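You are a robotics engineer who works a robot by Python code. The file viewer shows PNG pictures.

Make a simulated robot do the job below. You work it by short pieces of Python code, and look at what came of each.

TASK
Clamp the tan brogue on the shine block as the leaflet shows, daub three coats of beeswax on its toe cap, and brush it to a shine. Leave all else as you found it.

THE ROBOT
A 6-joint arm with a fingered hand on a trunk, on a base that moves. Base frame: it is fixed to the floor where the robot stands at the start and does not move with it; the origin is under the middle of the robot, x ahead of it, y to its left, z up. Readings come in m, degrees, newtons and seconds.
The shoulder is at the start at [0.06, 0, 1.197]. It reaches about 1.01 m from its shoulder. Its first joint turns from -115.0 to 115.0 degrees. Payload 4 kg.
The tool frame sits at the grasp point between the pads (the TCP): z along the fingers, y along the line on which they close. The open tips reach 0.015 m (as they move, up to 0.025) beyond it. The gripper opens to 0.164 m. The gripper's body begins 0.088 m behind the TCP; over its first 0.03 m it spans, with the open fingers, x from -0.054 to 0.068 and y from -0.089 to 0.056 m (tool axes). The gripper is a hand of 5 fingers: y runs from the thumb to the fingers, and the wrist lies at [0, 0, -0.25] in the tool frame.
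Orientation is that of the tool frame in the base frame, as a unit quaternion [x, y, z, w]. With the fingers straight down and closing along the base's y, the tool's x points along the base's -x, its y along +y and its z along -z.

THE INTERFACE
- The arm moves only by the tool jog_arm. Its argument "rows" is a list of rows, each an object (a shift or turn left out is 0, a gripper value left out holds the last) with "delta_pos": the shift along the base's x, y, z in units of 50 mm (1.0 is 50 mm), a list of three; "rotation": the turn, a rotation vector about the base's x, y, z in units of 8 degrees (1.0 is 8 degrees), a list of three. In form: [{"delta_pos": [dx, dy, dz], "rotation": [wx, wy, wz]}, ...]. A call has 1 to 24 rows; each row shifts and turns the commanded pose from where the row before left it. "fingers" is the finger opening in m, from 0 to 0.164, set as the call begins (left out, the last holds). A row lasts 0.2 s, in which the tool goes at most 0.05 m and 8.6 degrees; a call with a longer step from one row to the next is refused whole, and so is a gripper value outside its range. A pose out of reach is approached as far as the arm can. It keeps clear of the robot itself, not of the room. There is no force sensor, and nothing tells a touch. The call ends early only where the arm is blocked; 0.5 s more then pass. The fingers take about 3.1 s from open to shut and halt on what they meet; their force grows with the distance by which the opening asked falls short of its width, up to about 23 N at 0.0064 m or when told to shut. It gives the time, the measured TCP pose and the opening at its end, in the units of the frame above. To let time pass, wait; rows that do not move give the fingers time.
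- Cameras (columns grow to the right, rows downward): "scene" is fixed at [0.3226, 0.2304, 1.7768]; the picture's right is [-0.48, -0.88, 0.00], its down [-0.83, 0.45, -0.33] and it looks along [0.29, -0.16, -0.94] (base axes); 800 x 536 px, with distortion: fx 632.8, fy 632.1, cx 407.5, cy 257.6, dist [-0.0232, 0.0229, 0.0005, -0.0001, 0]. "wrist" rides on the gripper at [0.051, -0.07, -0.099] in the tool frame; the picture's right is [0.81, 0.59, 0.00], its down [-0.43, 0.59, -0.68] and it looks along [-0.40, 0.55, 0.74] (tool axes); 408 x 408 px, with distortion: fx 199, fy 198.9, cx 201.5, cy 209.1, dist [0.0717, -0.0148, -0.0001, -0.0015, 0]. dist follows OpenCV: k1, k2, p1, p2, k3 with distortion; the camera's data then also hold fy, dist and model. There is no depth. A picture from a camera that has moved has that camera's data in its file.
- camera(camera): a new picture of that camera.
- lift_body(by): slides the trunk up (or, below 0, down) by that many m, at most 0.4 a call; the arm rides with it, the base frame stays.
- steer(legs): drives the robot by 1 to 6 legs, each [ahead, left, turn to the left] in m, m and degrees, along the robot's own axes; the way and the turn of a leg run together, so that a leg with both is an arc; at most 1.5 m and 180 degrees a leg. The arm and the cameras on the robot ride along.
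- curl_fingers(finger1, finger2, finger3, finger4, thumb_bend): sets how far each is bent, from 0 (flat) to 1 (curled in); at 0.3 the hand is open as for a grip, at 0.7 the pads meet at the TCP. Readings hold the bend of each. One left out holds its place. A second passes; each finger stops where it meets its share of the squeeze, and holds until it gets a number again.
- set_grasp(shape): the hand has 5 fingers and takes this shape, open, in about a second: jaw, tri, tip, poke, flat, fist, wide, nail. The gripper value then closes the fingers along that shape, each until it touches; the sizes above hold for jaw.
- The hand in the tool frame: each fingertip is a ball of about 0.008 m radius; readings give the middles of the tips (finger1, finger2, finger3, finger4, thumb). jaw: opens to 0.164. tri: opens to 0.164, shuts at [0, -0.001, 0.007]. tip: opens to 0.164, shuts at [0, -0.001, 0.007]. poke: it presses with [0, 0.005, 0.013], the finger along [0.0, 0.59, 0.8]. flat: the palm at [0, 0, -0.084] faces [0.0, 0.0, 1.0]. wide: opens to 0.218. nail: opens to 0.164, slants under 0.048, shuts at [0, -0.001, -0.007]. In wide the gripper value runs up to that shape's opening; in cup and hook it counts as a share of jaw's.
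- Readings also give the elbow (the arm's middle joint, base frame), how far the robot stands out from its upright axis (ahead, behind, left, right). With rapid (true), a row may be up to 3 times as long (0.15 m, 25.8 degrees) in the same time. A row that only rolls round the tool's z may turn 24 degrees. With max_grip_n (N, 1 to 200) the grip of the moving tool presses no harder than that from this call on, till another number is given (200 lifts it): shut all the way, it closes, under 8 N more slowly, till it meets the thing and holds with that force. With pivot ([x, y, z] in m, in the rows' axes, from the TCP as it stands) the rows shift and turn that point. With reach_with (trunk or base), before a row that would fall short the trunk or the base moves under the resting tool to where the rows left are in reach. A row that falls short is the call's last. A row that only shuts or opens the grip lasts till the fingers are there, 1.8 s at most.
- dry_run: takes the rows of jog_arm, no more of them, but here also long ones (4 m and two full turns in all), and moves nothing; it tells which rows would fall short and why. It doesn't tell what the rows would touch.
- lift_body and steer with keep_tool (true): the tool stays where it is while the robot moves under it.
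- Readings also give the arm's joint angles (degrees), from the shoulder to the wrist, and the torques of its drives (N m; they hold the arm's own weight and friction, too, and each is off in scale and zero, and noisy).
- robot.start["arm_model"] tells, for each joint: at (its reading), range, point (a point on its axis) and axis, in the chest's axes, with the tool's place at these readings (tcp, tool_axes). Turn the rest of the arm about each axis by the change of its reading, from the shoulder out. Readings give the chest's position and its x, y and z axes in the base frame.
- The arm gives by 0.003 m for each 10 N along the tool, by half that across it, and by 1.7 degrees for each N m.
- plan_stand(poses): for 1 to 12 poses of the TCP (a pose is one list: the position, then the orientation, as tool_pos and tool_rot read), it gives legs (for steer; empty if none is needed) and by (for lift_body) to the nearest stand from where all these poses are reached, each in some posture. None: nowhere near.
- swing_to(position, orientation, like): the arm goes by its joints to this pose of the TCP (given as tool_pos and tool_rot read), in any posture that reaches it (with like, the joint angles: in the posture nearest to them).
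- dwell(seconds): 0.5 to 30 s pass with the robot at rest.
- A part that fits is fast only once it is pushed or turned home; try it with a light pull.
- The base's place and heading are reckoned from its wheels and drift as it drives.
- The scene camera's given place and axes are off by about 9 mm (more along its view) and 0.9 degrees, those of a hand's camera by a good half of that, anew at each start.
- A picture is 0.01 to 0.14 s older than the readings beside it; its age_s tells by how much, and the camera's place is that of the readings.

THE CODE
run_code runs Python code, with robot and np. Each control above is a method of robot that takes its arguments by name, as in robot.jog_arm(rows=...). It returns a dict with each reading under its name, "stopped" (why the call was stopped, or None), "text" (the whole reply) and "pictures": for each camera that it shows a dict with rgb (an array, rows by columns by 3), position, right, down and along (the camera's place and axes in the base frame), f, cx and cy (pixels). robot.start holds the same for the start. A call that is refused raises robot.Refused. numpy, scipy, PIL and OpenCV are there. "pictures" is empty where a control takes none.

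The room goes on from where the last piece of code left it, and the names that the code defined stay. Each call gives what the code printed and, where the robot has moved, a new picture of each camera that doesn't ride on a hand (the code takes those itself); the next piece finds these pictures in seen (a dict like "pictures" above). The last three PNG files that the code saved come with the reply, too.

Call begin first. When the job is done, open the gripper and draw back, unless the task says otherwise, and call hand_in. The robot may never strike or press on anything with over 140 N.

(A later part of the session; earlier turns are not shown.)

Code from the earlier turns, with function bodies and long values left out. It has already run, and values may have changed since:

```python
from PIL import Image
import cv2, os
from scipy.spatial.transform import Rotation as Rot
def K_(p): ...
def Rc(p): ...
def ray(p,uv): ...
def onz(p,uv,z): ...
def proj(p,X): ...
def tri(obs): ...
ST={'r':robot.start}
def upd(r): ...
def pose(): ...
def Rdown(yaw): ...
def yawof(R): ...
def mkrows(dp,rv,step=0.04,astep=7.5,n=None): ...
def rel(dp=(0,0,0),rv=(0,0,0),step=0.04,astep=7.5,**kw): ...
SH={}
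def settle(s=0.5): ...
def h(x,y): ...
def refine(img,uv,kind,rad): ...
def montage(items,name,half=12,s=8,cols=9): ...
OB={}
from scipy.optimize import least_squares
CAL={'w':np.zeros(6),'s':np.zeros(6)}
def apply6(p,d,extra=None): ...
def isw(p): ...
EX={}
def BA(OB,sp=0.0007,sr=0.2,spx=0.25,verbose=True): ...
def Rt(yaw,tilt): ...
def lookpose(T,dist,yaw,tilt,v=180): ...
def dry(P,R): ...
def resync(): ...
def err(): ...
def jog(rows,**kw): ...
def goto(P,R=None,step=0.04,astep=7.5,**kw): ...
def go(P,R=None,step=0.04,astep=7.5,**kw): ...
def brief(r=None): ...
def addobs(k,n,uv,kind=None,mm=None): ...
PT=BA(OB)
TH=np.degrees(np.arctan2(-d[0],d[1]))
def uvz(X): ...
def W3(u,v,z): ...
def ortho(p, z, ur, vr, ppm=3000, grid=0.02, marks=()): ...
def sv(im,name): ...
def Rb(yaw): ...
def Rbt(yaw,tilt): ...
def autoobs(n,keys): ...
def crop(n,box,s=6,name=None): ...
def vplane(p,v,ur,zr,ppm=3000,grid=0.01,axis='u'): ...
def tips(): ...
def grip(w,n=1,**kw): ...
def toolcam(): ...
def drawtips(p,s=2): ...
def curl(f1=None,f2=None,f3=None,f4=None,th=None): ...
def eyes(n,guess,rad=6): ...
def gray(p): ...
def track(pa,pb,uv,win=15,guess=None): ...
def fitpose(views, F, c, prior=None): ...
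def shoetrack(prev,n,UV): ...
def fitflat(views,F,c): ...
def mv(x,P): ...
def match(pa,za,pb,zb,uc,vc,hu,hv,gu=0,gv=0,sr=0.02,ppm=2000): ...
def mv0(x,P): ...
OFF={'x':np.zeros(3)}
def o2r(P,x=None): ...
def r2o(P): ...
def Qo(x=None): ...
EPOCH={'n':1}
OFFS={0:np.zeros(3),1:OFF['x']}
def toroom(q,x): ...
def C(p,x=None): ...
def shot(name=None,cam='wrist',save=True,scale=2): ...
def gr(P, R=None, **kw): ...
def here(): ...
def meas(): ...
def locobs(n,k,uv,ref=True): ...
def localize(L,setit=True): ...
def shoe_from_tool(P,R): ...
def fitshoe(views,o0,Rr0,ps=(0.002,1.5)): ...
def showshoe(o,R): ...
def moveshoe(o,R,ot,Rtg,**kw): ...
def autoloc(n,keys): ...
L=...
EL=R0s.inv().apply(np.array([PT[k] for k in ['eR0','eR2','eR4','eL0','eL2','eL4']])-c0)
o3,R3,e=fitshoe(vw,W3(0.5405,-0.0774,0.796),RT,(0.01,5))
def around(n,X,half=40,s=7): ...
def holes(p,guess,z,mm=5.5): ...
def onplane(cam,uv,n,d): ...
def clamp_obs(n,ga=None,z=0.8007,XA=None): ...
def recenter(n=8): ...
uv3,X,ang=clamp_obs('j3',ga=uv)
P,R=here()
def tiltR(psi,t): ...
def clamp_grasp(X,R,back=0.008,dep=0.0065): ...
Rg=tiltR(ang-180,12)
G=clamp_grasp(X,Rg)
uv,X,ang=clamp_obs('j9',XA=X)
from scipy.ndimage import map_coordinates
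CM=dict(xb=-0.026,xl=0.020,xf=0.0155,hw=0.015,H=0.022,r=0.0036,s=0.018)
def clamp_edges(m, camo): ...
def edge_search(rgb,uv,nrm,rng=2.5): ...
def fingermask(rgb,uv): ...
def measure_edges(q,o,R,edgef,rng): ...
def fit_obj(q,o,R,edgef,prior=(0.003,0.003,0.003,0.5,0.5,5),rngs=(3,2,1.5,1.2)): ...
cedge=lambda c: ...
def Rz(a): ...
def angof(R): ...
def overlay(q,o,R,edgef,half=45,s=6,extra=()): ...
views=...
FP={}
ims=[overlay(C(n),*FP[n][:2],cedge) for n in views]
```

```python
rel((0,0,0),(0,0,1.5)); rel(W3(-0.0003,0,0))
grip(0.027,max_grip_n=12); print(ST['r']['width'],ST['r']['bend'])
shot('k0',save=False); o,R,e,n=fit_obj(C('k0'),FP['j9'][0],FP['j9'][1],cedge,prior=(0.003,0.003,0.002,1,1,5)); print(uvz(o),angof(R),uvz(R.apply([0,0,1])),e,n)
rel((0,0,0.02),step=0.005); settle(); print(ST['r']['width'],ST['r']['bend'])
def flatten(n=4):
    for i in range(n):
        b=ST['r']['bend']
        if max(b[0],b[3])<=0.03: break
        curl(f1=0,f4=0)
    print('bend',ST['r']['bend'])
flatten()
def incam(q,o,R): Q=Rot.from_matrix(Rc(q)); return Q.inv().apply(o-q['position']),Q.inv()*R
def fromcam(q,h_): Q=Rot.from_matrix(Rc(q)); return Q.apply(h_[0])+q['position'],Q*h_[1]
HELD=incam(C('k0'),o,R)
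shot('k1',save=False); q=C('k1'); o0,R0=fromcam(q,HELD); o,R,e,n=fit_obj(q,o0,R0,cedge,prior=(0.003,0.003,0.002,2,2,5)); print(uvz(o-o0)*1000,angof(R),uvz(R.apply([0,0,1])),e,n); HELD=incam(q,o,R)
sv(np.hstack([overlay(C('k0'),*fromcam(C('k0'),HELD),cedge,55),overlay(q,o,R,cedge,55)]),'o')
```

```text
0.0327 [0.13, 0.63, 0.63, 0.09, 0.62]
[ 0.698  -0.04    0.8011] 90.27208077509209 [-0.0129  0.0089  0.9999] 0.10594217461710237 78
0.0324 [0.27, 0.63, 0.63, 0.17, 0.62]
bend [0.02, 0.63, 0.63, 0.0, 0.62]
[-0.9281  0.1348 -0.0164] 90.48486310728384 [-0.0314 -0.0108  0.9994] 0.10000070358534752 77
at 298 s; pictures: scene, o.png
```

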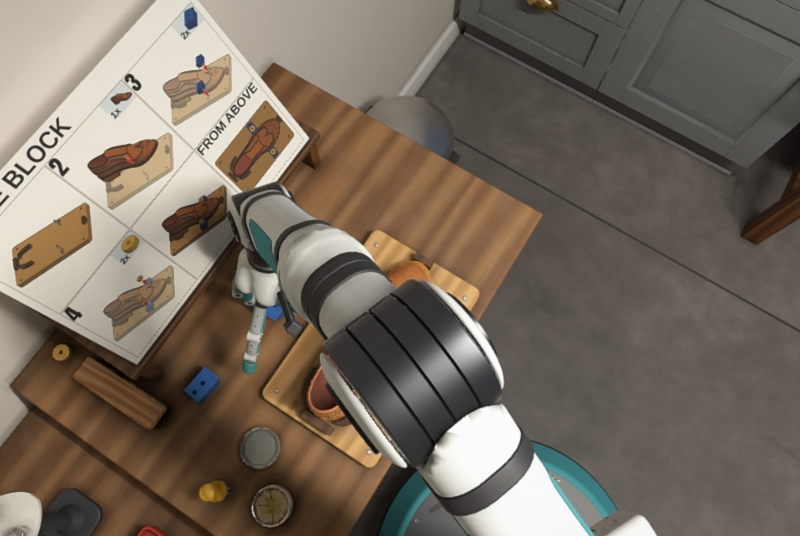

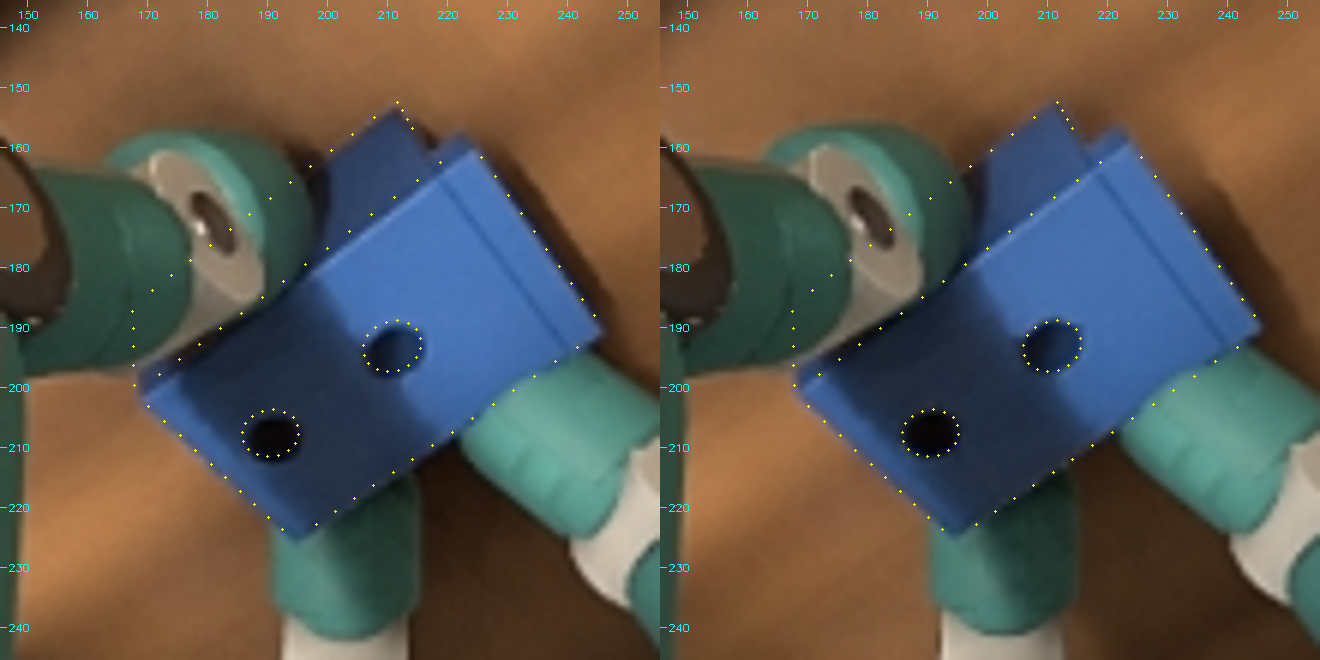

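```python
tcam=toolcam(); Qtc=Rot.from_matrix(Rc(tcam))
def held_in_tool(h_): return Qtc.apply(h_[0])+tcam['position'],Qtc*h_[1]
def tool_for(o,R,h_):
    ot,Rt_=held_in_tool(h_); Rtool=R*Rt_.inv(); return o-Rtool.apply(ot),Rtool
# soften the tilt estimate
q=C('k1'); o,R=fromcam(q,HELD); zc=R.apply([0,0,1]); ax=np.cross(zc,[0,0,1]); R=Rot.from_rotvec(ax*0.3)*R; HELD=incam(q,o,R)
print(held_in_tool(HELD)[0])
ZB=0.7962
rel((0,0,0.075),step=0.02)
P,R=tool_for(W3(0.6061,-0.1185,0.8295+0.021+0.05),Rz(180+TH),HELD); print(uvz(P),uvz(R.apply([0,0,1])))
gr(W3(0.66,-0.10,0.905),Rb(-45)*Rot.from_rotvec([0,12,0],degrees=True),step=0.02)
gr(P,R,step=0.012,astep=5); brief(); shot('k2')
gr(P-[0,0,0.02],R,step=0.005); brief(); shot('k3'); print(ST['r']['bend'])
```

```text
[ 0.0087 -0.0028  0.0009]
[ 0.6148 -0.1158  0.8996] [-0.1998 -0.0183 -0.9797]
t 304.3 pos [0.5941 0.1927 0.9007] yaw 28.0 err [-1.4  0.6  1.1] [ 0.1  0.  -0.1] w 0.0985 j [-6.2, 45.0, 0.0, 92.6, -6.4, 52.8, -107.2] 
t 305.8 pos [0.595  0.1919 0.8798] yaw 28.0 err [-0.5 -0.2  0.2] [ 0.1  0.  -0.1] w 0.0985 j [-6.2, 47.2, 0.0, 92.1, -6.5, 51.2, -106.9] 
[0.02, 0.63, 0.63, 0.0, 0.62]
at 306 s; pictures: scene, k2.png, k3.png
```

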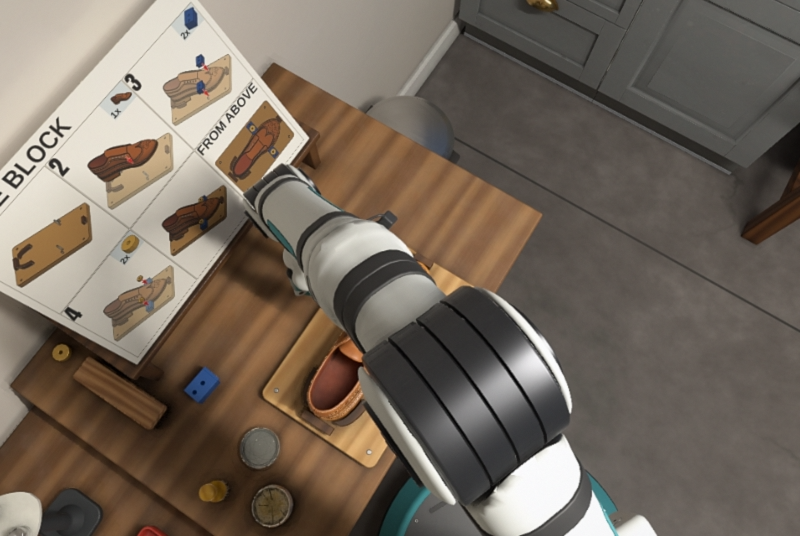

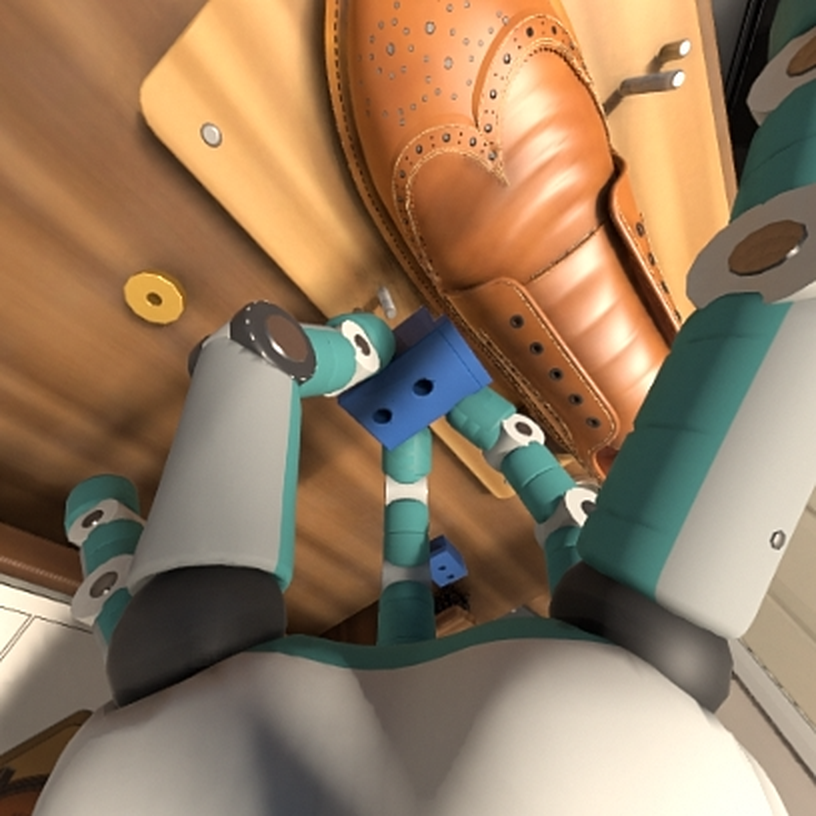

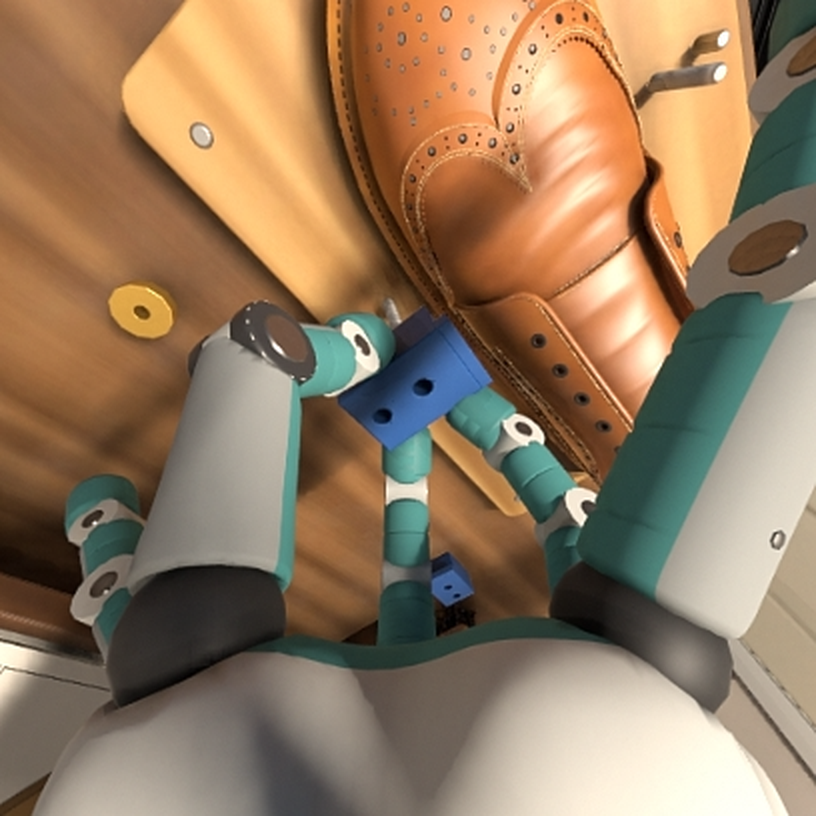

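```python
def bright(img,uv,rad):
    s=4; x0,y0=int(uv[0])-12,int(uv[1])-12
    sub=np.array(Image.fromarray(img).crop((x0,y0,x0+25,y0+25)))
    im=cv2.resize(sub,None,fx=s,fy=s,interpolation=cv2.INTER_CUBIC).astype(float); yy,xx=np.mgrid[0:im.shape[0],0:im.shape[1]]; xx=(xx+.5)/s-.5+x0; yy=(yy+.5)/s-.5+y0
    f=im[...,2]; c=np.array(uv,float)
    for it in range(3):
        m=np.hypot(xx-c[0],yy-c[1])<rad; pk=f[m].max(); w=np.clip(f/pk-0.78,0,0.12)*m; c=np.array([(w*xx).sum(),(w*yy).sum()])/w.sum()
    return c,pk
cand=['a2','a3','a4','a5','b1','b2','b3','b4','b5','b6','c1','c2','c3','g1','g2','g5','g6','h1','h2','j1','k2','k3']
items=[];SO={k:{} for k in ['studA','pinA','studB','pinB']}
for k in SO:
    for n in cand:
        q=C(n); uv=proj(q,PT[k])[0]; dd=(PT[k]-q['position'])@q['along']
        if dd<0.05 or not(4<uv[0]<403 and 4<uv[1]<300): continue
        c,pk=bright(SH[n]['rgb'],uv,199/dd*0.0042)
        if pk>215: SO[k][n]=c; items.append((k+n,SH[n]['rgb'],uv,[c,uv]))
montage(items,'m',half=9,s=7,cols=10)
```

```text
at 306 s; pictures: m.png
```

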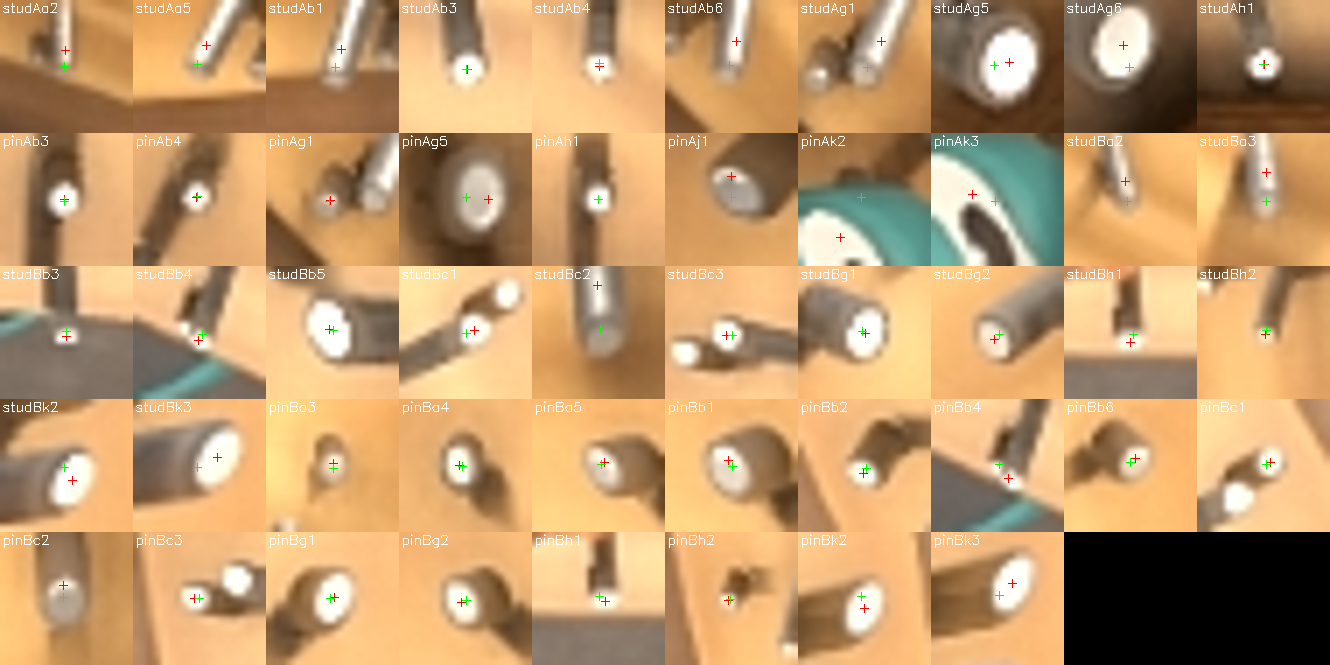

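```python
good={'studA':['b3','b4','g5','g6','h1'],'pinA':['b3','b4','h1'],'studB':['b3','b5','c1','c3','g1','g2','h1','k2','k3'],'pinB':['a4','b2','c1','c3','g1','g2','h1','k2','k3']}
for k,ns in good.items(): OB[k]={n:SO[k][n] for n in ns}
OB['pinA']['g5']=np.array(h(448,37.5)); OB['pinA']['g6']=bright(SH['g6']['rgb'],h(452,41),4.5)[0]; OB['pinA']['g5']=bright(SH['g5']['rgb'],h(448,37.5),4.5)[0]
for n,k,uv in L:
    if k[0] in 'bnc': OB[k][n]=uv
for n,ks in {'k2':['b1','nut1'],'k3':['b1','nut1'],'g5':['b4'],'g6':['b4']}.items():
    for _,k,uv in autoloc(n,ks): OB[k][n]=uv
def BA2(OB,sp=0.0007,sr=0.15,spx=0.25):
    keys=list(OB); allsh=sorted({n for v in OB.values() for n in v}); shots=[n for n in allsh if isw(SH[n])]; eps=sorted({SH[n].get('ep',0) for n in shots}-{0})
    idx={n:[i for i,k in enumerate(keys) if n in OB[k]] for n in allsh}; uvs={n:np.array([OB[keys[i]][n] for i in idx[n]]) for n in allsh}
    a=12+3*len(eps); b=a+6*len(shots)
    def f(x,split=False):
        w,s=x[:6],x[6:12]; of=x[12:a].reshape(-1,3); e=x[a:b].reshape(-1,6); X=x[b:].reshape(-1,3); res=[]
        for n in allsh:
            if n in shots:
                q=apply6(SH[n],w,e[shots.index(n)]); ep=SH[n].get('ep',0)
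                if ep: q=toroom(q,of[eps.index(ep)])
            else: q=apply6(SH[n],s)
            res.append(((proj(q,X[idx[n]])-uvs[n])/spx).ravel())
        if split: return res
        return np.concatenate(res+[w[:3]/0.006,w[3:]/np.radians(.5),s[:3]/0.009,s[3:]/np.radians(.9),(e[:,:3]/sp).ravel(),(e[:,3:]/np.radians(sr)).ravel()])
    x0=np.r_[CAL['w'],CAL['s'],np.ravel([OFFS[e] for e in eps]),np.ravel([EX.get(n,np.zeros(6)) for n in shots]),np.ravel([PT[k] for k in keys])]
    o=least_squares(f,x0,x_scale=0.001,loss='soft_l1',f_scale=2,max_nfev=25); x=o.x
    CAL['w']=x[:6];CAL['s']=x[6:12]
    for e,v in zip(eps,x[12:a].reshape(-1,3)): OFFS[e]=v.copy()
    OFF['x']=OFFS[EPOCH['n']]
    for n,ee in zip(shots,x[a:b].reshape(-1,6)): EX[n]=ee
    for k,X in zip(keys,x[b:].reshape(-1,3)): PT[k]=X
    print('w',x[:3]*1000,np.degrees(x[3:6]),'off',OFFS); print({n:round(float(np.sqrt(np.mean(r**2))*spx),2) for n,r in zip(allsh,f(x,True))})
    for k in keys: print(k,uvz(PT[k]))
BA2(OB)
```

```text
w [ -2.3841   0.8568 -10.7711] [-0.3203  0.48   -0.2711] off {0: array([0., 0., 0.]), 1: array([ 0.    , -0.0007, -0.0017])}
{'S0': 0.1, 'a2': 0.16, 'a3': 0.06, 'a4': 0.07, 'a5': 0.07, 'b1': 0.14, 'b2': 0.04, 'b3': 0.12, 'b4': 0.1, 'b5': 0.07, 'b6': 0.09, 'c1': 0.06, 'c2': 0.17, 'c3': 0.07, 'd1': 0.06, 'd2': 0.07, 'd3': 0.07, 'd4': 0.11, 'd5': 0.13, 'g1': 0.11, 'g2': 0.03, 'g3': 0.03, 'g4': 0.05, 'g5': 0.27, 'g6': 0.39, 'h1': 0.27, 'h2': 0.07, 'h3': 0.12, 'k2': 0.04, 'k3': 0.04}
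b2 [ 0.4519 -0.2135  0.7978]
b1 [ 0.6221 -0.2135  0.7974]
b3 [0.452  0.0663 0.7985]
b4 [0.6222 0.0668 0.7976]
nut1 [ 0.7012 -0.1872  0.7922]
c1a [ 0.7072 -0.111   0.8006]
c1b [ 0.7137 -0.0941  0.8006]
eR0 [ 0.5803 -0.3583  0.8519]
eR2 [ 0.6038 -0.3574  0.8653]
eR4 [ 0.6282 -0.356   0.8758]
eL0 [ 0.5817 -0.3048  0.847 ]
eL2 [ 0.6047 -0.3066  0.8553]
eL4 [ 0.6282 -0.3081  0.8663]
studA [ 0.6071 -0.118   0.8328]
pinA [ 0.6245 -0.1186  0.8086]
studB [ 0.4675 -0.1184  0.8318]
pinB [ 0.4492 -0.1185  0.8093]
at 306 s; pictures: none, as the robot has not moved
```

```python
PT['studA']=W3(0.6064,-0.1185,0.832); PT['pinA']=W3(0.6245,-0.1185,0.809); PT['studB']=W3(0.4674,-0.1185,0.832); PT['pinB']=W3(0.4493,-0.1185,0.809)
def findpt(p,q,k,uv=None):
    X=PT[k]; uv=proj(q,X)[0] if uv is None else uv; pxmm=199/((X-q['position'])@q['along'])/1000
    if k[:4]=='stud' or k[:3]=='pin': return bright(p['rgb'],uv,pxmm*4.8)[0]
    kind='grey' if k[0]=='b' else ('darkY' if k[0] in 'ne' else 'darkB')
    x0,y0=int(uv[0])-25,int(uv[1])-25; sub=np.array(Image.fromarray(p['rgb']).crop((x0,y0,x0+51,y0+51)))
    return refine(sub,uv-[x0,y0],kind,max(3,pxmm*(7.5 if kind=='grey' else 5.5)))+[x0,y0]
def pnp(n,obs,sp=0.0009,sr=0.15,verbose=True):
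    p=SH[n]; X=np.array([a for a,b,c in obs]); uv=np.array([b for a,b,c in obs]); sg=np.array([c for a,b,c in obs])[:,None]
    def f(e): return np.r_[((proj(toroom(apply6(p,CAL['w'],e),OFFS[p['ep']]),X)-uv)/sg).ravel(),e[:3]/sp,e[3:]/np.radians(sr)]
    o=least_squares(f,np.zeros(6),x_scale=0.001,loss='soft_l1',f_scale=2); EX[n]=o.x
    if verbose: print(' pnp',(o.x[:3]*1000).round(1),np.degrees(o.x[3:]).round(2),'res',(np.abs(o.fun[:-6].reshape(-1,2)*sg).max(1)).round(2))
def locshot(n,keys,extra=(),verbose=True):
    EX.pop(n,None); q=C(n); pnp(n,[(PT[k],findpt(SH[n],q,k),0.25) for k in keys]+list(extra),verbose=verbose); return C(n)
def cyl_pts(q,top,r,z0,n=8):
    d=(top-q['position'])*[1,1,0]; d/=np.linalg.norm(d); s=np.array([-d[1],d[0],0])
    return [np.array([*(top+sg*r*s)[:2],z]) for sg in (-1,1) for z in np.linspace(z0,top[2],n)]
def clamp_state(n,stud,ang0,upd_=True,pr=(0.002,0.002,0.002,0.6,0.6,2)):
    global HELD
    q=C(n); o0,R0=fromcam(q,HELD); o,R,e,m=fit_obj(q,o0,R0,cedge,prior=pr,rngs=(2.5,1.5,1.2))
    if upd_: HELD=incam(q,o,R)
    bot=o+R.apply([0,0,-CM['H']]); d=uvz(bot-PT[stud])*1000
    print(n,'bottom hole - stud top (u,v,z mm)',d.round(2),'yaw %.2f'%((angof(R)-ang0+180)%360-180),'tilt',np.degrees(uvz(R.apply([0,0,1]))[:2]).round(1),'slip',(uvz(o-o0)*1000).round(2),'fit %.2f %d'%(e,m))
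    return d,o,R
KA=['b1','nut1','studB','pinB']
ims=[]
for n in ['k2','k3']:
    q=locshot(n,KA); d,o,R=clamp_state(n,'studA',180,upd_=False); ims.append(overlay(q,o,R,cedge,58,7,extra=cyl_pts(q,PT['studA'],0.003,ZB,4)))
sv(np.hstack(ims),'o')
```

```text
pnp [-0.3 -1.2  0.1] [ 0.02 -0.06 -0.01] res [0.01 0.02 0.31 0.32]
k2 bottom hole - stud top (u,v,z mm) [-1.48  1.56 48.07] yaw -0.47 tilt [-0.1 -0.1] slip [-0.18  0.03  0.12] fit 0.09 69
 pnp [-0.3  0.4 -0.1] [ 0.12 -0.1  -0.01] res [0.02 0.01 0.31 0.34]
k3 bottom hole - stud top (u,v,z mm) [-1.07  1.23 28.92] yaw -0.58 tilt [0.2 0.2] slip [-0.17  0.08  0.16] fit 0.09 68
at 306 s; pictures: o.png
```

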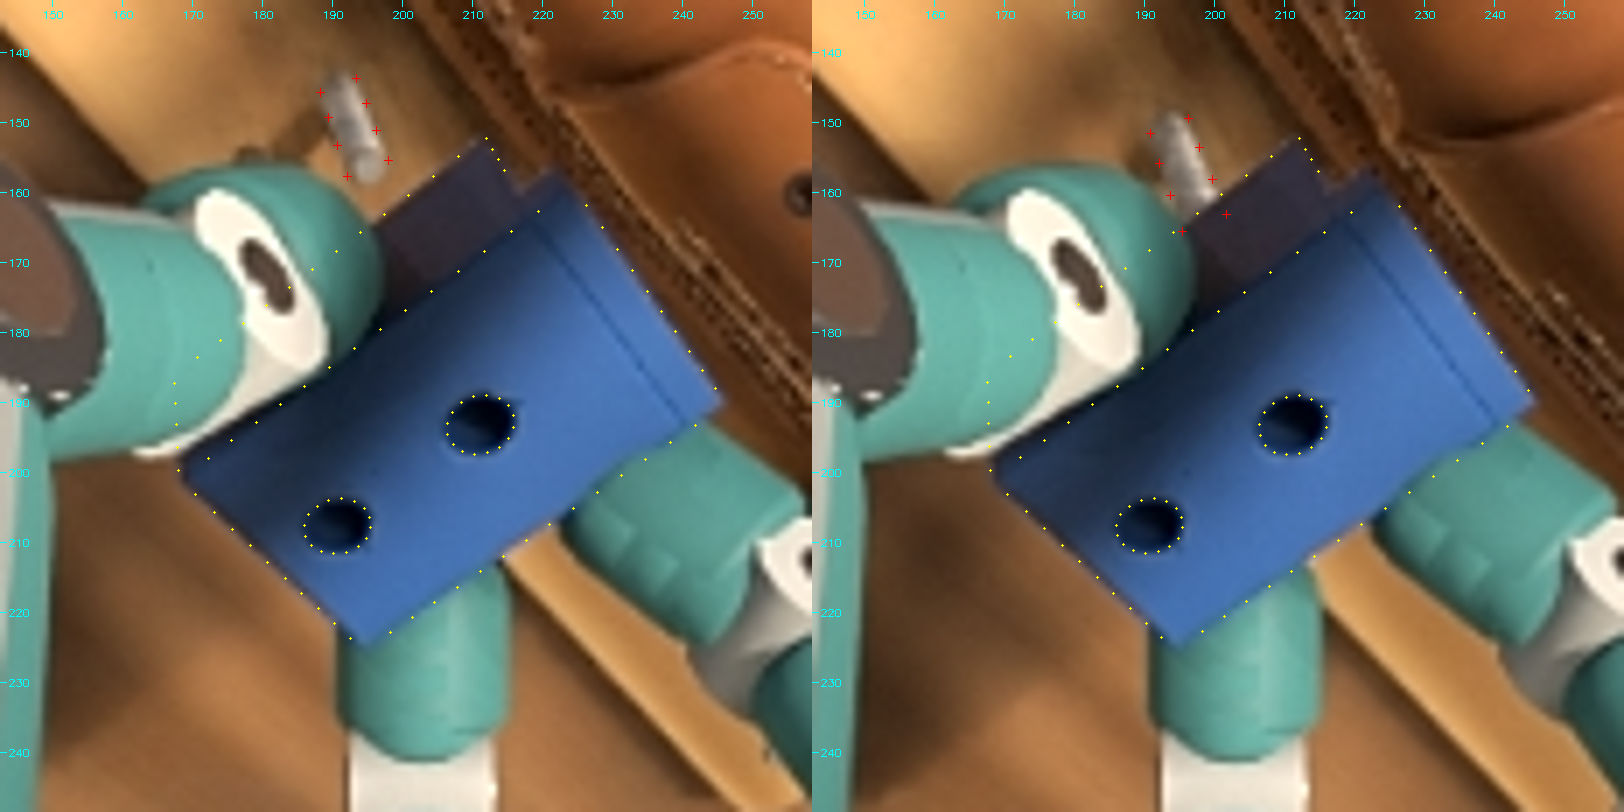

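```python
for i,j in enumerate((0,2,4)):
    k='eA%d'%j; PT[k]=o3+R3.apply(EL[i]); ob=[]
    for n in ['h1','k2','k3']+(['h2'] if 0 else []):
        q=C(n); uv=proj(q,PT[k])[0]
        if n=='k3' and j==4: continue
        ob.append((q,findpt(SH[n],q,k)))
    X,e=tri(ob); print(k,(uvz(X-PT[k])*1000).round(1),np.round(e,1).tolist()); PT[k]=X
KA2=['b1','nut1','eA0','eA2']
rel(W3(0.0012,-0.0013,-0.012),(0,0,0.5),step=0.004); settle(); shot('k4',save=False); locshot('k4',KA2); d,o,R=clamp_state('k4','studA',180)
rel(W3(-d[0]/1000,-d[1]/1000,-(d[2]-4)/1000),step=0.003); settle(); shot('k5'); locshot('k5',KA2); d,o,R=clamp_state('k5','studA',180)
```

```text
eA0 [ 0.9 -0.1  0.9] [[0.1, -0.3], [-0.5, 0.4], [1.0, -0.5]]
eA2 [ 0.3  0.1 -0.1] [[0.0, -0.1], [-0.2, 0.3], [0.5, -0.3]]
eA4 [-0.2  0.  -0.4] [[-0.0, 0.1], [-0.1, -0.0]]
 pnp [-0.1  0.5  0.7] [-0.02 -0.01 -0.03] res [0.05 0.02 0.66 0.45]
k4 bottom hole - stud top (u,v,z mm) [-0.37  0.18 17.32] yaw -0.09 tilt [0.7 0.8] slip [-0.17  0.18  0.12] fit 0.09 68
 pnp [ 0.2  0.7 -1.7] [-0.13 -0.26 -0.06] res [0.27 0.42 1.99 7.18]
k5 bottom hole - stud top (u,v,z mm) [ 2.02 -0.65  1.3 ] yaw -0.04 tilt [0.8 1.2] slip [ 0.03  0.11 -0.18] fit 0.12 68
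at 309 s; pictures: scene, k5.png
```

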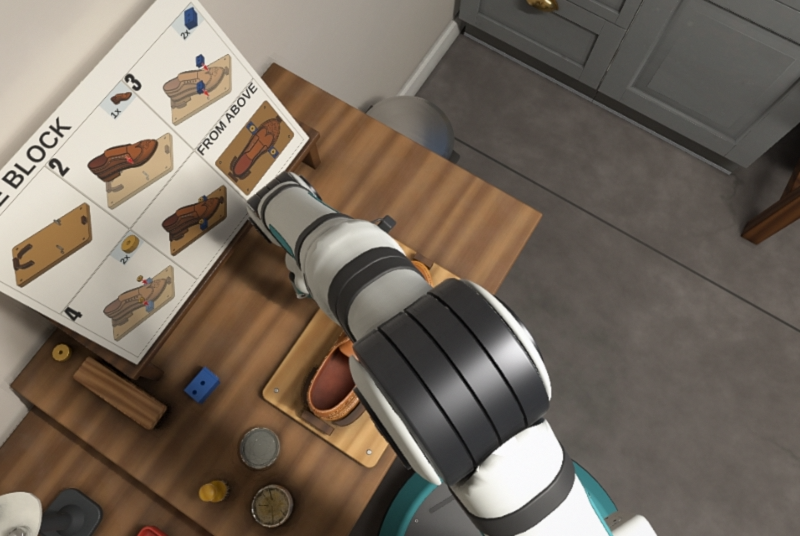

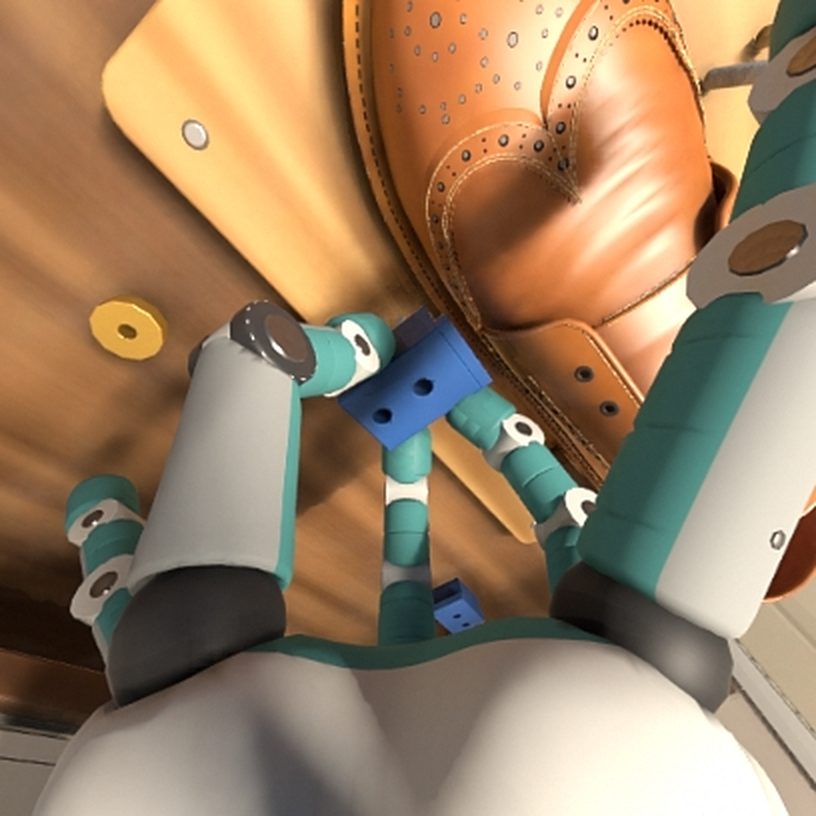

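```python
def greypt(p,uv,rad):
    uv=np.array(uv,float); x0,y0=int(uv[0])-15,int(uv[1])-15; sub=np.array(Image.fromarray(p['rgb']).crop((x0,y0,x0+31,y0+31))).astype(float)
    s=4; im=cv2.resize(sub,None,fx=s,fy=s,interpolation=cv2.INTER_CUBIC); yy,xx=np.mgrid[0:im.shape[0],0:im.shape[1]]; xx=(xx+.5)/s-.5+x0; yy=(yy+.5)/s-.5+y0
    f=im[...,0]-im[...,2]; c=uv
    for it in range(4):
        d=np.hypot(xx-c[0],yy-c[1]); bg=np.median(f[(d>rad*.85)&(d<rad*1.15)]); w=np.clip((bg-f)/bg-0.3,0,0.3)*(d<rad); c=np.array([(w*xx).sum(),(w*yy).sum()])/w.sum()
    return c
g2={'wA':[(447,137),(457,138),(504,141)],'wB':[(490,127),(510,127),(561,128)],'wC':[(492,95),(516,89),(571,81)],'wD':[(495,156),(515,158),(563,164)],'wE':[(472,141),(492,142),(539,146)],'eA0':[(517,321),(539,341),(584,373)]}
g2['wA'][1]=(460,138)
it=[]
for k,v in g2.items():
    for n,uv in zip(['k2','k3','k5'],v):
        c=greypt(SH[n],h(*uv),(3.6 if k[0]=='w' else 5.5)*(1.25 if n=='k5' else 1)); it.append((k+n,SH[n]['rgb'],h(*uv),[c]))
montage(it,'m',half=12,s=6,cols=9)
sv(np.hstack([crop('k2',(190,20,290,120),6),crop('k3',(200,20,300,120),6),crop('k5',(210,10,310,110),6)]),'o')
```

```text
at 309 s; pictures: m.png, o.png
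```

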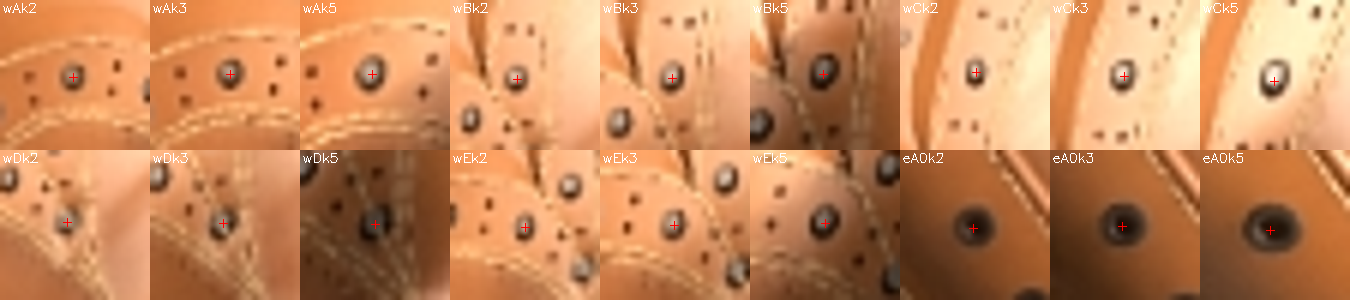

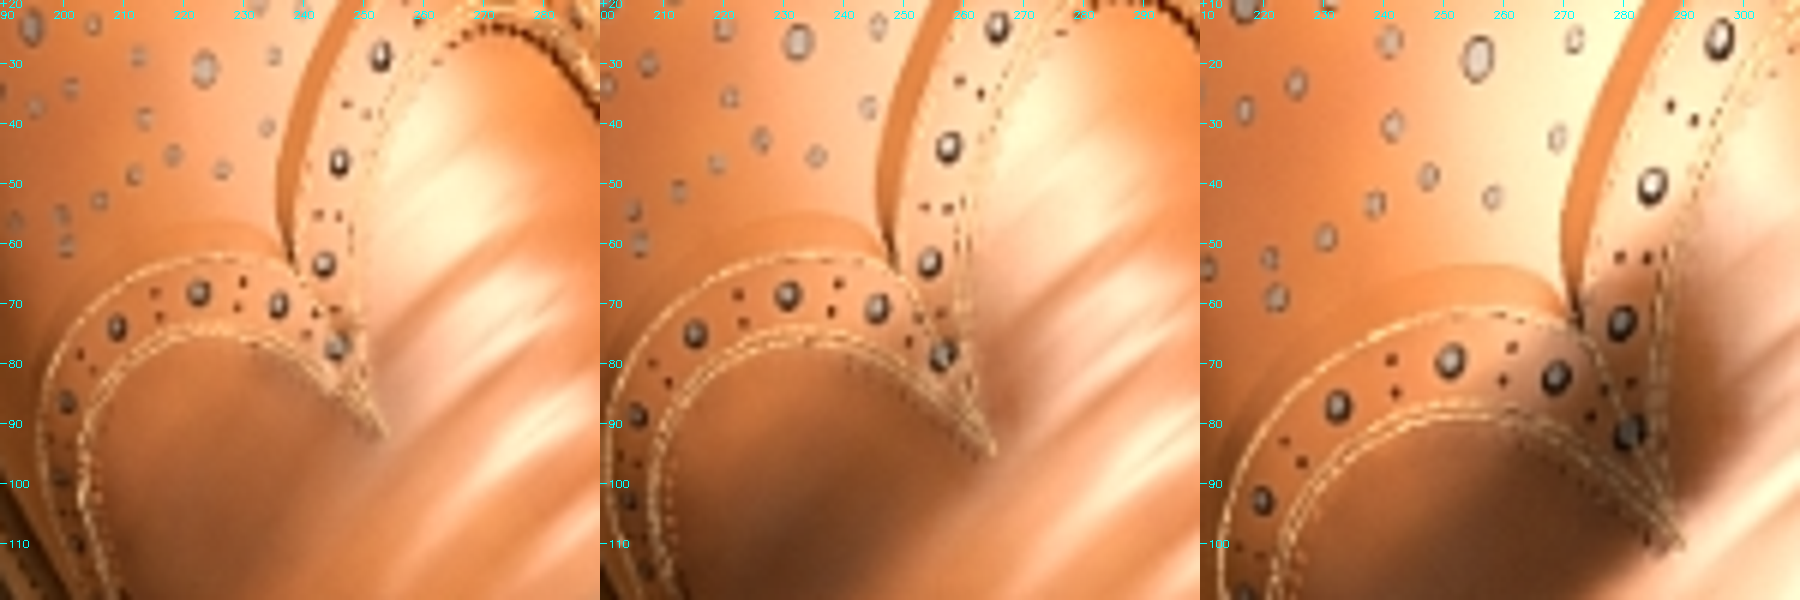

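```python
it=[]
for k in ['wA','wB','wC','wE','eA0']:
    ob=[(C(n),greypt(SH[n],h(*uv),3.6 if k[0]=='w' else 5.5)) for n,uv in zip(['k2','k3'],g2[k])]
    X,e=tri(ob)
    if k=='eA0': X=PT[k]
    for n in ['h1','h3']:
        if k=='eA0' and n=='h3': continue
        uv=proj(C(n),X)[0]; c=greypt(SH[n],uv,2.8 if k[0]=='w' else 3.6); it.append((k+n,SH[n]['rgb'],uv,[c,uv]))
        if np.isfinite(c).all() and np.linalg.norm(c-uv)<2: ob.append((C(n),c))
    X2,e=tri(ob); PT[k]=X2; print(k,uvz(X),uvz(X2),np.round(e,1).tolist())
montage(it,'m',half=9,s=7,cols=9)
_findpt=findpt
def findpt(p,q,k,uv=None):
    if k[0] in 'we':
        X=PT[k]; uv=proj(q,X)[0] if uv is None else uv; pxmm=199/((X-q['position'])@q['along'])/1000
        return greypt(p,uv,max(3,pxmm*(2.9 if k[0]=='w' else 4.0)))
    return _findpt(p,q,k,uv)
KA2=['b1','nut1','wA','wE','eA0']
for n in ['k3','k4','k5']:
    locshot(n,KA2); d,o,R=clamp_state(n,'studA',180,upd_=False)
```

```text
code60:7: RuntimeWarning: invalid value encountered in divide
  d=np.hypot(xx-c[0],yy-c[1]); bg=np.median(f[(d>rad*.85)&(d<rad*1.15)]); w=np.clip((bg-f)/bg-0.3,0,0.3)*(d<rad); c=np.array([(w*xx).sum(),(w*yy).sum()])/w.sum()
numpy/_core/fromnumeric.py:3860: RuntimeWarning: Mean of empty slice.
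  return _methods._mean(a, axis=axis, dtype=dtype,
numpy/_core/_methods.py:144: RuntimeWarning: invalid value encountered in scalar divide
  ret = ret.dtype.type(ret / rcount)
wA [ 0.5509 -0.1613  0.8475] [ 0.5509 -0.1613  0.8475] [[0.0, -0.0], [-0.0, 0.0]]
wB [ 0.538  -0.1548  0.8494] [ 0.538  -0.1548  0.8494] [[-0.0, 0.0], [0.0, -0.0]]
wC [ 0.532  -0.1613  0.848 ] [ 0.532  -0.1613  0.848 ] [[-0.0, 0.0], [0.0, -0.0]]
wE [ 0.5442 -0.1549  0.8493] [ 0.5442 -0.1549  0.8493] [[0.0, -0.0], [-0.0, 0.0]]
eA0 [ 0.5653 -0.0975  0.8711] [ 0.5643 -0.0972  0.8704] [[-0.1, 0.0], [-0.1, 0.0], [-0.1, 0.1]]
Traceback (most recent call last):
  File "code61", line 12, in <module>
    montage(it,'m',half=9,s=7,cols=9)
    ~~~~~~~^^^^^^^^^^^^^^^^^^^^^^^^^^
  File "code9", line 30, in montage
    q=(int(round((m[0]-x0+.5)*s-.5)),int(round((m[1]-y0+.5)*s-.5))); cv2.drawMarker(t,q,col,cv2.MARKER_CROSS,9,1)
           ~~~~~^^^^^^^^^^^^^^^^^^^
ValueError: cannot convert float NaN to integer
at 309 s; pictures: none, as the robot has not moved
```

```python
_findpt0=findpt
def findpt(p,q,k,uv=None):
    if k[0] in 'we':
        X=PT[k]; uv=proj(q,X)[0] if uv is None else uv; pxmm=199/((X-q['position'])@q['along'])/1000
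        return greypt(p,uv,max(3,pxmm*(2.9 if k[0]=='w' else 4.0)))
    return _findpt0(p,q,k,uv)
def locshot(n,keys,extra=(),verbose=True):
    EX.pop(n,None)
    for it in range(2):
        q=C(n); obs=[]
        for k in keys:
            with np.errstate(all='ignore'): uv=findpt(SH[n],q,k)
            if np.isfinite(uv).all() and np.linalg.norm(uv-proj(q,PT[k])[0])<(4.5 if it==0 else 1.5): obs.append((PT[k],uv,0.25))
            elif it and verbose: print(' lost',k)
        pnp(n,obs+list(extra),verbose=verbose and it==1)
    return C(n)
import warnings; warnings.filterwarnings('ignore')
KA2=['b1','nut1','wA','wE','eA0']
for n in ['k3','k4','k5']:
    locshot(n,KA2); d,o,R=clamp_state(n,'studA',180,upd_=False)
```

```text
pnp [-0.2  0.5 -0.1] [ 0.05 -0.04  0.01] res [0.06 0.07 0.05 0.04 0.09]
k3 bottom hole - stud top (u,v,z mm) [-1.12  1.01 28.96] yaw -0.58 tilt [0.6 0.9] slip [-0.02 -0.17  0.28] fit 0.08 68
 pnp [-0.1  0.4  0.6] [ 0.   -0.   -0.02] res [0.07 0.05 0.06 0.15 0.19]
k4 bottom hole - stud top (u,v,z mm) [-0.44  0.   17.33] yaw 0.01 tilt [0.9 1. ] slip [-0.03 -0.15  0.26] fit 0.10 68
 pnp [-0.1  0.3  0.1] [ 0.02 -0.   -0.  ] res [0.12 0.07 0.07 0.18 0.34]
k5 bottom hole - stud top (u,v,z mm) [ 1.53 -0.81  3.1 ] yaw 0.06 tilt [1.  0.9] slip [-0.   -0.02  0.04] fit 0.12 68
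at 309 s; pictures: none, as the robot has not moved
```

```python
def st(keys,stud,ang0,name='kk',upd_=False):
    shot(name,save=False); locshot(name,keys,verbose=False); d,o,R=clamp_state(name,stud,ang0,upd_=upd_); t=ST['r']['joint torques']; print('    cmd',uvz(here()[0]),'j2,j4',t[1],t[3]); return d
for i in range(3):
    rel(W3(-0.8*d[0]/1000,-0.8*d[1]/1000,0)); settle(); d=st(KA2,'studA',180)
    if np.hypot(d[0],d[1])<0.25: break
for i in range(4):
    rel(W3(-0.5*d[0]/1000,-0.5*d[1]/1000,-0.0012)); settle(); d=st(KA2,'studA',180)
```

```text
kk bottom hole - stud top (u,v,z mm) [0.05 0.22 2.72] yaw 0.20 tilt [0.7 1.2] slip [ 0.02  0.1  -0.18] fit 0.12 69
    cmd [ 0.615  -0.1164  0.8543] j2,j4 -17.12 -5.18
kk bottom hole - stud top (u,v,z mm) [ 0.44 -0.01  1.75] yaw 0.19 tilt [0.8 1. ] slip [ 0.01  0.05 -0.09] fit 0.12 68
    cmd [ 0.615  -0.1165  0.8531] j2,j4 -17.36 -5.08
kk bottom hole - stud top (u,v,z mm) [ 0.   -0.77  0.59] yaw 0.22 tilt [0.8 1. ] slip [ 0.02  0.08 -0.15] fit 0.11 68
    cmd [ 0.6148 -0.1165  0.8519] j2,j4 -17.55 -5.1
kk bottom hole - stud top (u,v,z mm) [-0.12 -0.17 -0.44] yaw 0.21 tilt [0.8 1.1] slip [ 0.02  0.08 -0.16] fit 0.11 69
    cmd [ 0.6148 -0.1161  0.8507] j2,j4 -17.26 -5.06
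kk bottom hole - stud top (u,v,z mm) [-1.31 -0.19 -1.47] yaw 0.21 tilt [1.  1.1] slip [-0.01 -0.04  0.05] fit 0.11 68
    cmd [ 0.6148 -0.116   0.8495] j2,j4 -17.22 -5.36
at 314 s; pictures: scene
```

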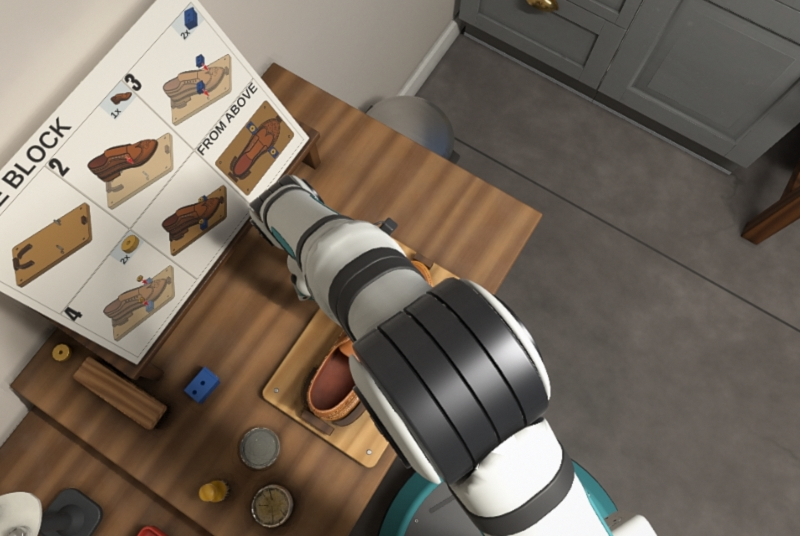

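```python
def feed(keys,stud,ang0,d,steps,gain=0.5):
    for s in steps:
        z0=d[2]; rel(W3(-gain*np.clip(d[0],-1,1)/1000,-gain*np.clip(d[1],-1,1)/1000,-s/1000)); settle(); d=st(keys,stud,ang0)
    return d
d=feed(KA2,'studA',180,d,[0,1,1,1,1.5])
```

```text
kk bottom hole - stud top (u,v,z mm) [-1.26 -0.2  -1.51] yaw 0.24 tilt [1.  1.2] slip [-0.   -0.01 -0.03] fit 0.12 69
    cmd [ 0.6153 -0.1159  0.8495] j2,j4 -17.12 -5.09
kk bottom hole - stud top (u,v,z mm) [-0.03  0.12 -2.48] yaw 0.27 tilt [0.9 1.2] slip [-0.02 -0.04  0.03] fit 0.10 68
    cmd [ 0.6158 -0.1158  0.8485] j2,j4 -17.22 -4.97
kk bottom hole - stud top (u,v,z mm) [ 0.21  0.39 -3.68] yaw 0.21 tilt [1.  1.2] slip [-0.02 -0.05 -0.01] fit 0.11 68
    cmd [ 0.6158 -0.1159  0.8475] j2,j4 -17.57 -5.13
kk bottom hole - stud top (u,v,z mm) [-0.44  0.38 -4.11] yaw 0.27 tilt [1.  1.2] slip [ 0.01  0.06 -0.17] fit 0.12 70
    cmd [ 0.6157 -0.1161  0.8465] j2,j4 -17.2 -4.89
kk bottom hole - stud top (u,v,z mm) [-0.15  0.02 -5.06] yaw 0.20 tilt [1.2 1.3] slip [-0.03 -0.06  0.04] fit 0.11 68
    cmd [ 0.6159 -0.1162  0.845 ] j2,j4 -17.59 -5.06
at 319 s; pictures: scene
```

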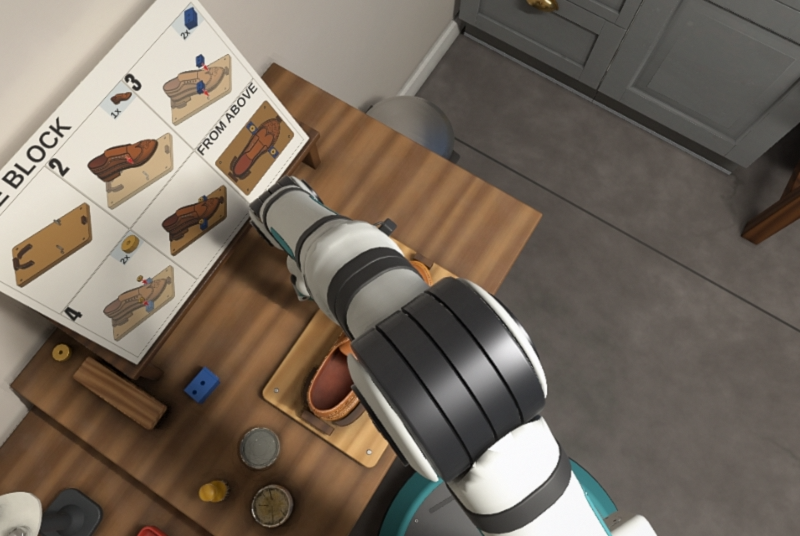

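```python
KA3=['b1','nut1','wA','wE']
d=feed(KA3,'studA',180,d,[3,3,3,3,3,2]); shot('k6'); print(ST['r']['bend'])
```

```text
kk bottom hole - stud top (u,v,z mm) [ 0.26 -0.4  -9.7 ] yaw 0.32 tilt [0.9 1.6] slip [-0.08  0.02 -0.14] fit 0.11 69
    cmd [ 0.616  -0.1163  0.842 ] j2,j4 -17.94 -5.82
kk bottom hole - stud top (u,v,z mm) [ -0.32  -0.72 -12.31] yaw 0.50 tilt [1.1 1.8] slip [-0.04 -0.09  0.05] fit 0.12 69
    cmd [ 0.6159 -0.1161  0.839 ] j2,j4 -17.51 -4.73
kk bottom hole - stud top (u,v,z mm) [ -0.13  -0.12 -14.7 ] yaw 0.57 tilt [1.3 2. ] slip [-0.03 -0.06  0.05] fit 0.10 69
    cmd [ 0.616  -0.1157  0.836 ] j2,j4 -17.14 -5.26
kk bottom hole - stud top (u,v,z mm) [ -0.02   0.02 -18.67] yaw 0.55 tilt [1.  1.8] slip [-0.07 -0.12 -0.06] fit 0.11 69
    cmd [ 0.6161 -0.1156  0.833 ] j2,j4 -17.57 -4.97
kk bottom hole - stud top (u,v,z mm) [ -0.25   0.41 -21.89] yaw 0.75 tilt [0.9 1.2] slip [-0.1  -0.31 -0.18] fit 0.11 56
    cmd [ 0.6161 -0.1156  0.83  ] j2,j4 -17.75 -4.63
kk bottom hole - stud top (u,v,z mm) [ -0.14   0.09 -23.86] yaw 0.41 tilt [1.2 1.6] slip [-0.1  -0.26  0.01] fit 0.07 58
    cmd [ 0.6162 -0.1158  0.828 ] j2,j4 -17.62 -5.17
[0.02, 0.63, 0.63, 0.0, 0.63]
at 325 s; pictures: scene, k6.png
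```

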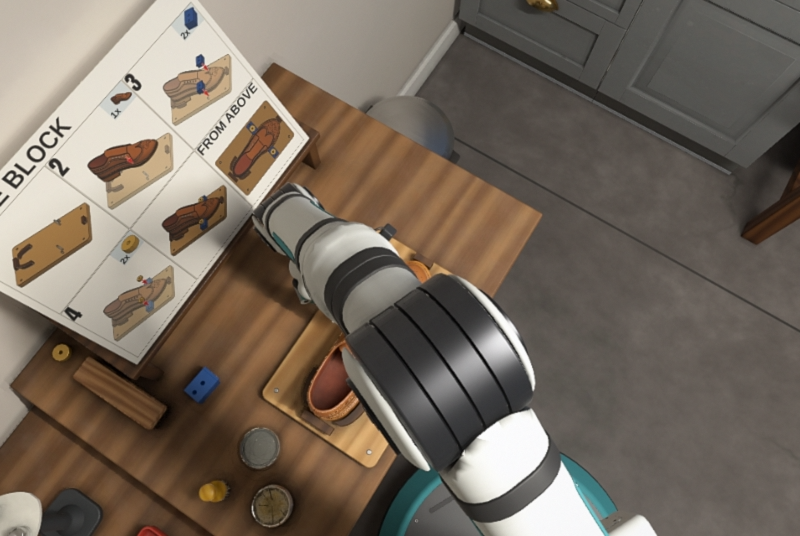

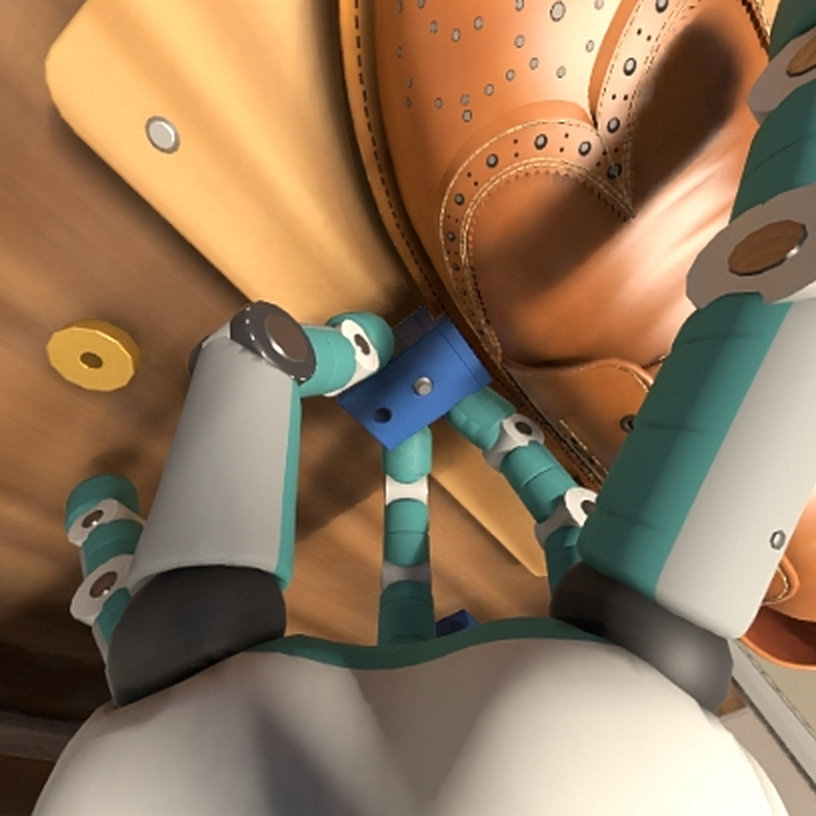

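```python
d=feed(KA3,'studA',180,d,[2,2,2,2,2],gain=0.3); print(ST['r']['bend'],tips().round(4).tolist()); shot('k7')
```

```text
kk bottom hole - stud top (u,v,z mm) [ -0.16  -0.05 -24.7 ] yaw 0.27 tilt [1.7 1.7] slip [-0.31 -0.39  0.22] fit 0.09 54
    cmd [ 0.6163 -0.1159  0.826 ] j2,j4 -17.85 -6.1
kk bottom hole - stud top (u,v,z mm) [ -0.19  -0.1  -26.96] yaw 0.48 tilt [1.6 1.6] slip [-0.31 -0.37  0.22] fit 0.09 54
    cmd [ 0.6163 -0.1159  0.824 ] j2,j4 -18.1 -6.25
kk bottom hole - stud top (u,v,z mm) [ -0.13  -0.3  -29.27] yaw 0.72 tilt [1.4 1.4] slip [-0.33 -0.32  0.11] fit 0.09 54
    cmd [ 0.6164 -0.1158  0.822 ] j2,j4 -17.96 -5.89
kk bottom hole - stud top (u,v,z mm) [ -0.01  -0.41 -31.34] yaw 1.00 tilt [1.2 1.3] slip [-0.3  -0.22 -0.11] fit 0.09 54
    cmd [ 0.6164 -0.1157  0.82  ] j2,j4 -18.01 -5.76
kk bottom hole - stud top (u,v,z mm) [  0.09   0.53 -33.39] yaw 0.72 tilt [1.  0.9] slip [-0.36 -0.12 -0.41] fit 0.12 59
    cmd [ 0.6164 -0.1156  0.818 ] j2,j4 -18.05 -6.05
[0.02, 0.63, 0.63, 0.0, 0.63] [[0.111, -0.0354, -0.0106], [0.0143, 0.0179, 0.0059], [-0.0126, 0.0182, 0.0054], [-0.1127, -0.0363, -0.012], [0.0001, -0.0232, 0.0057]]
at 330 s; pictures: scene, k7.png
```

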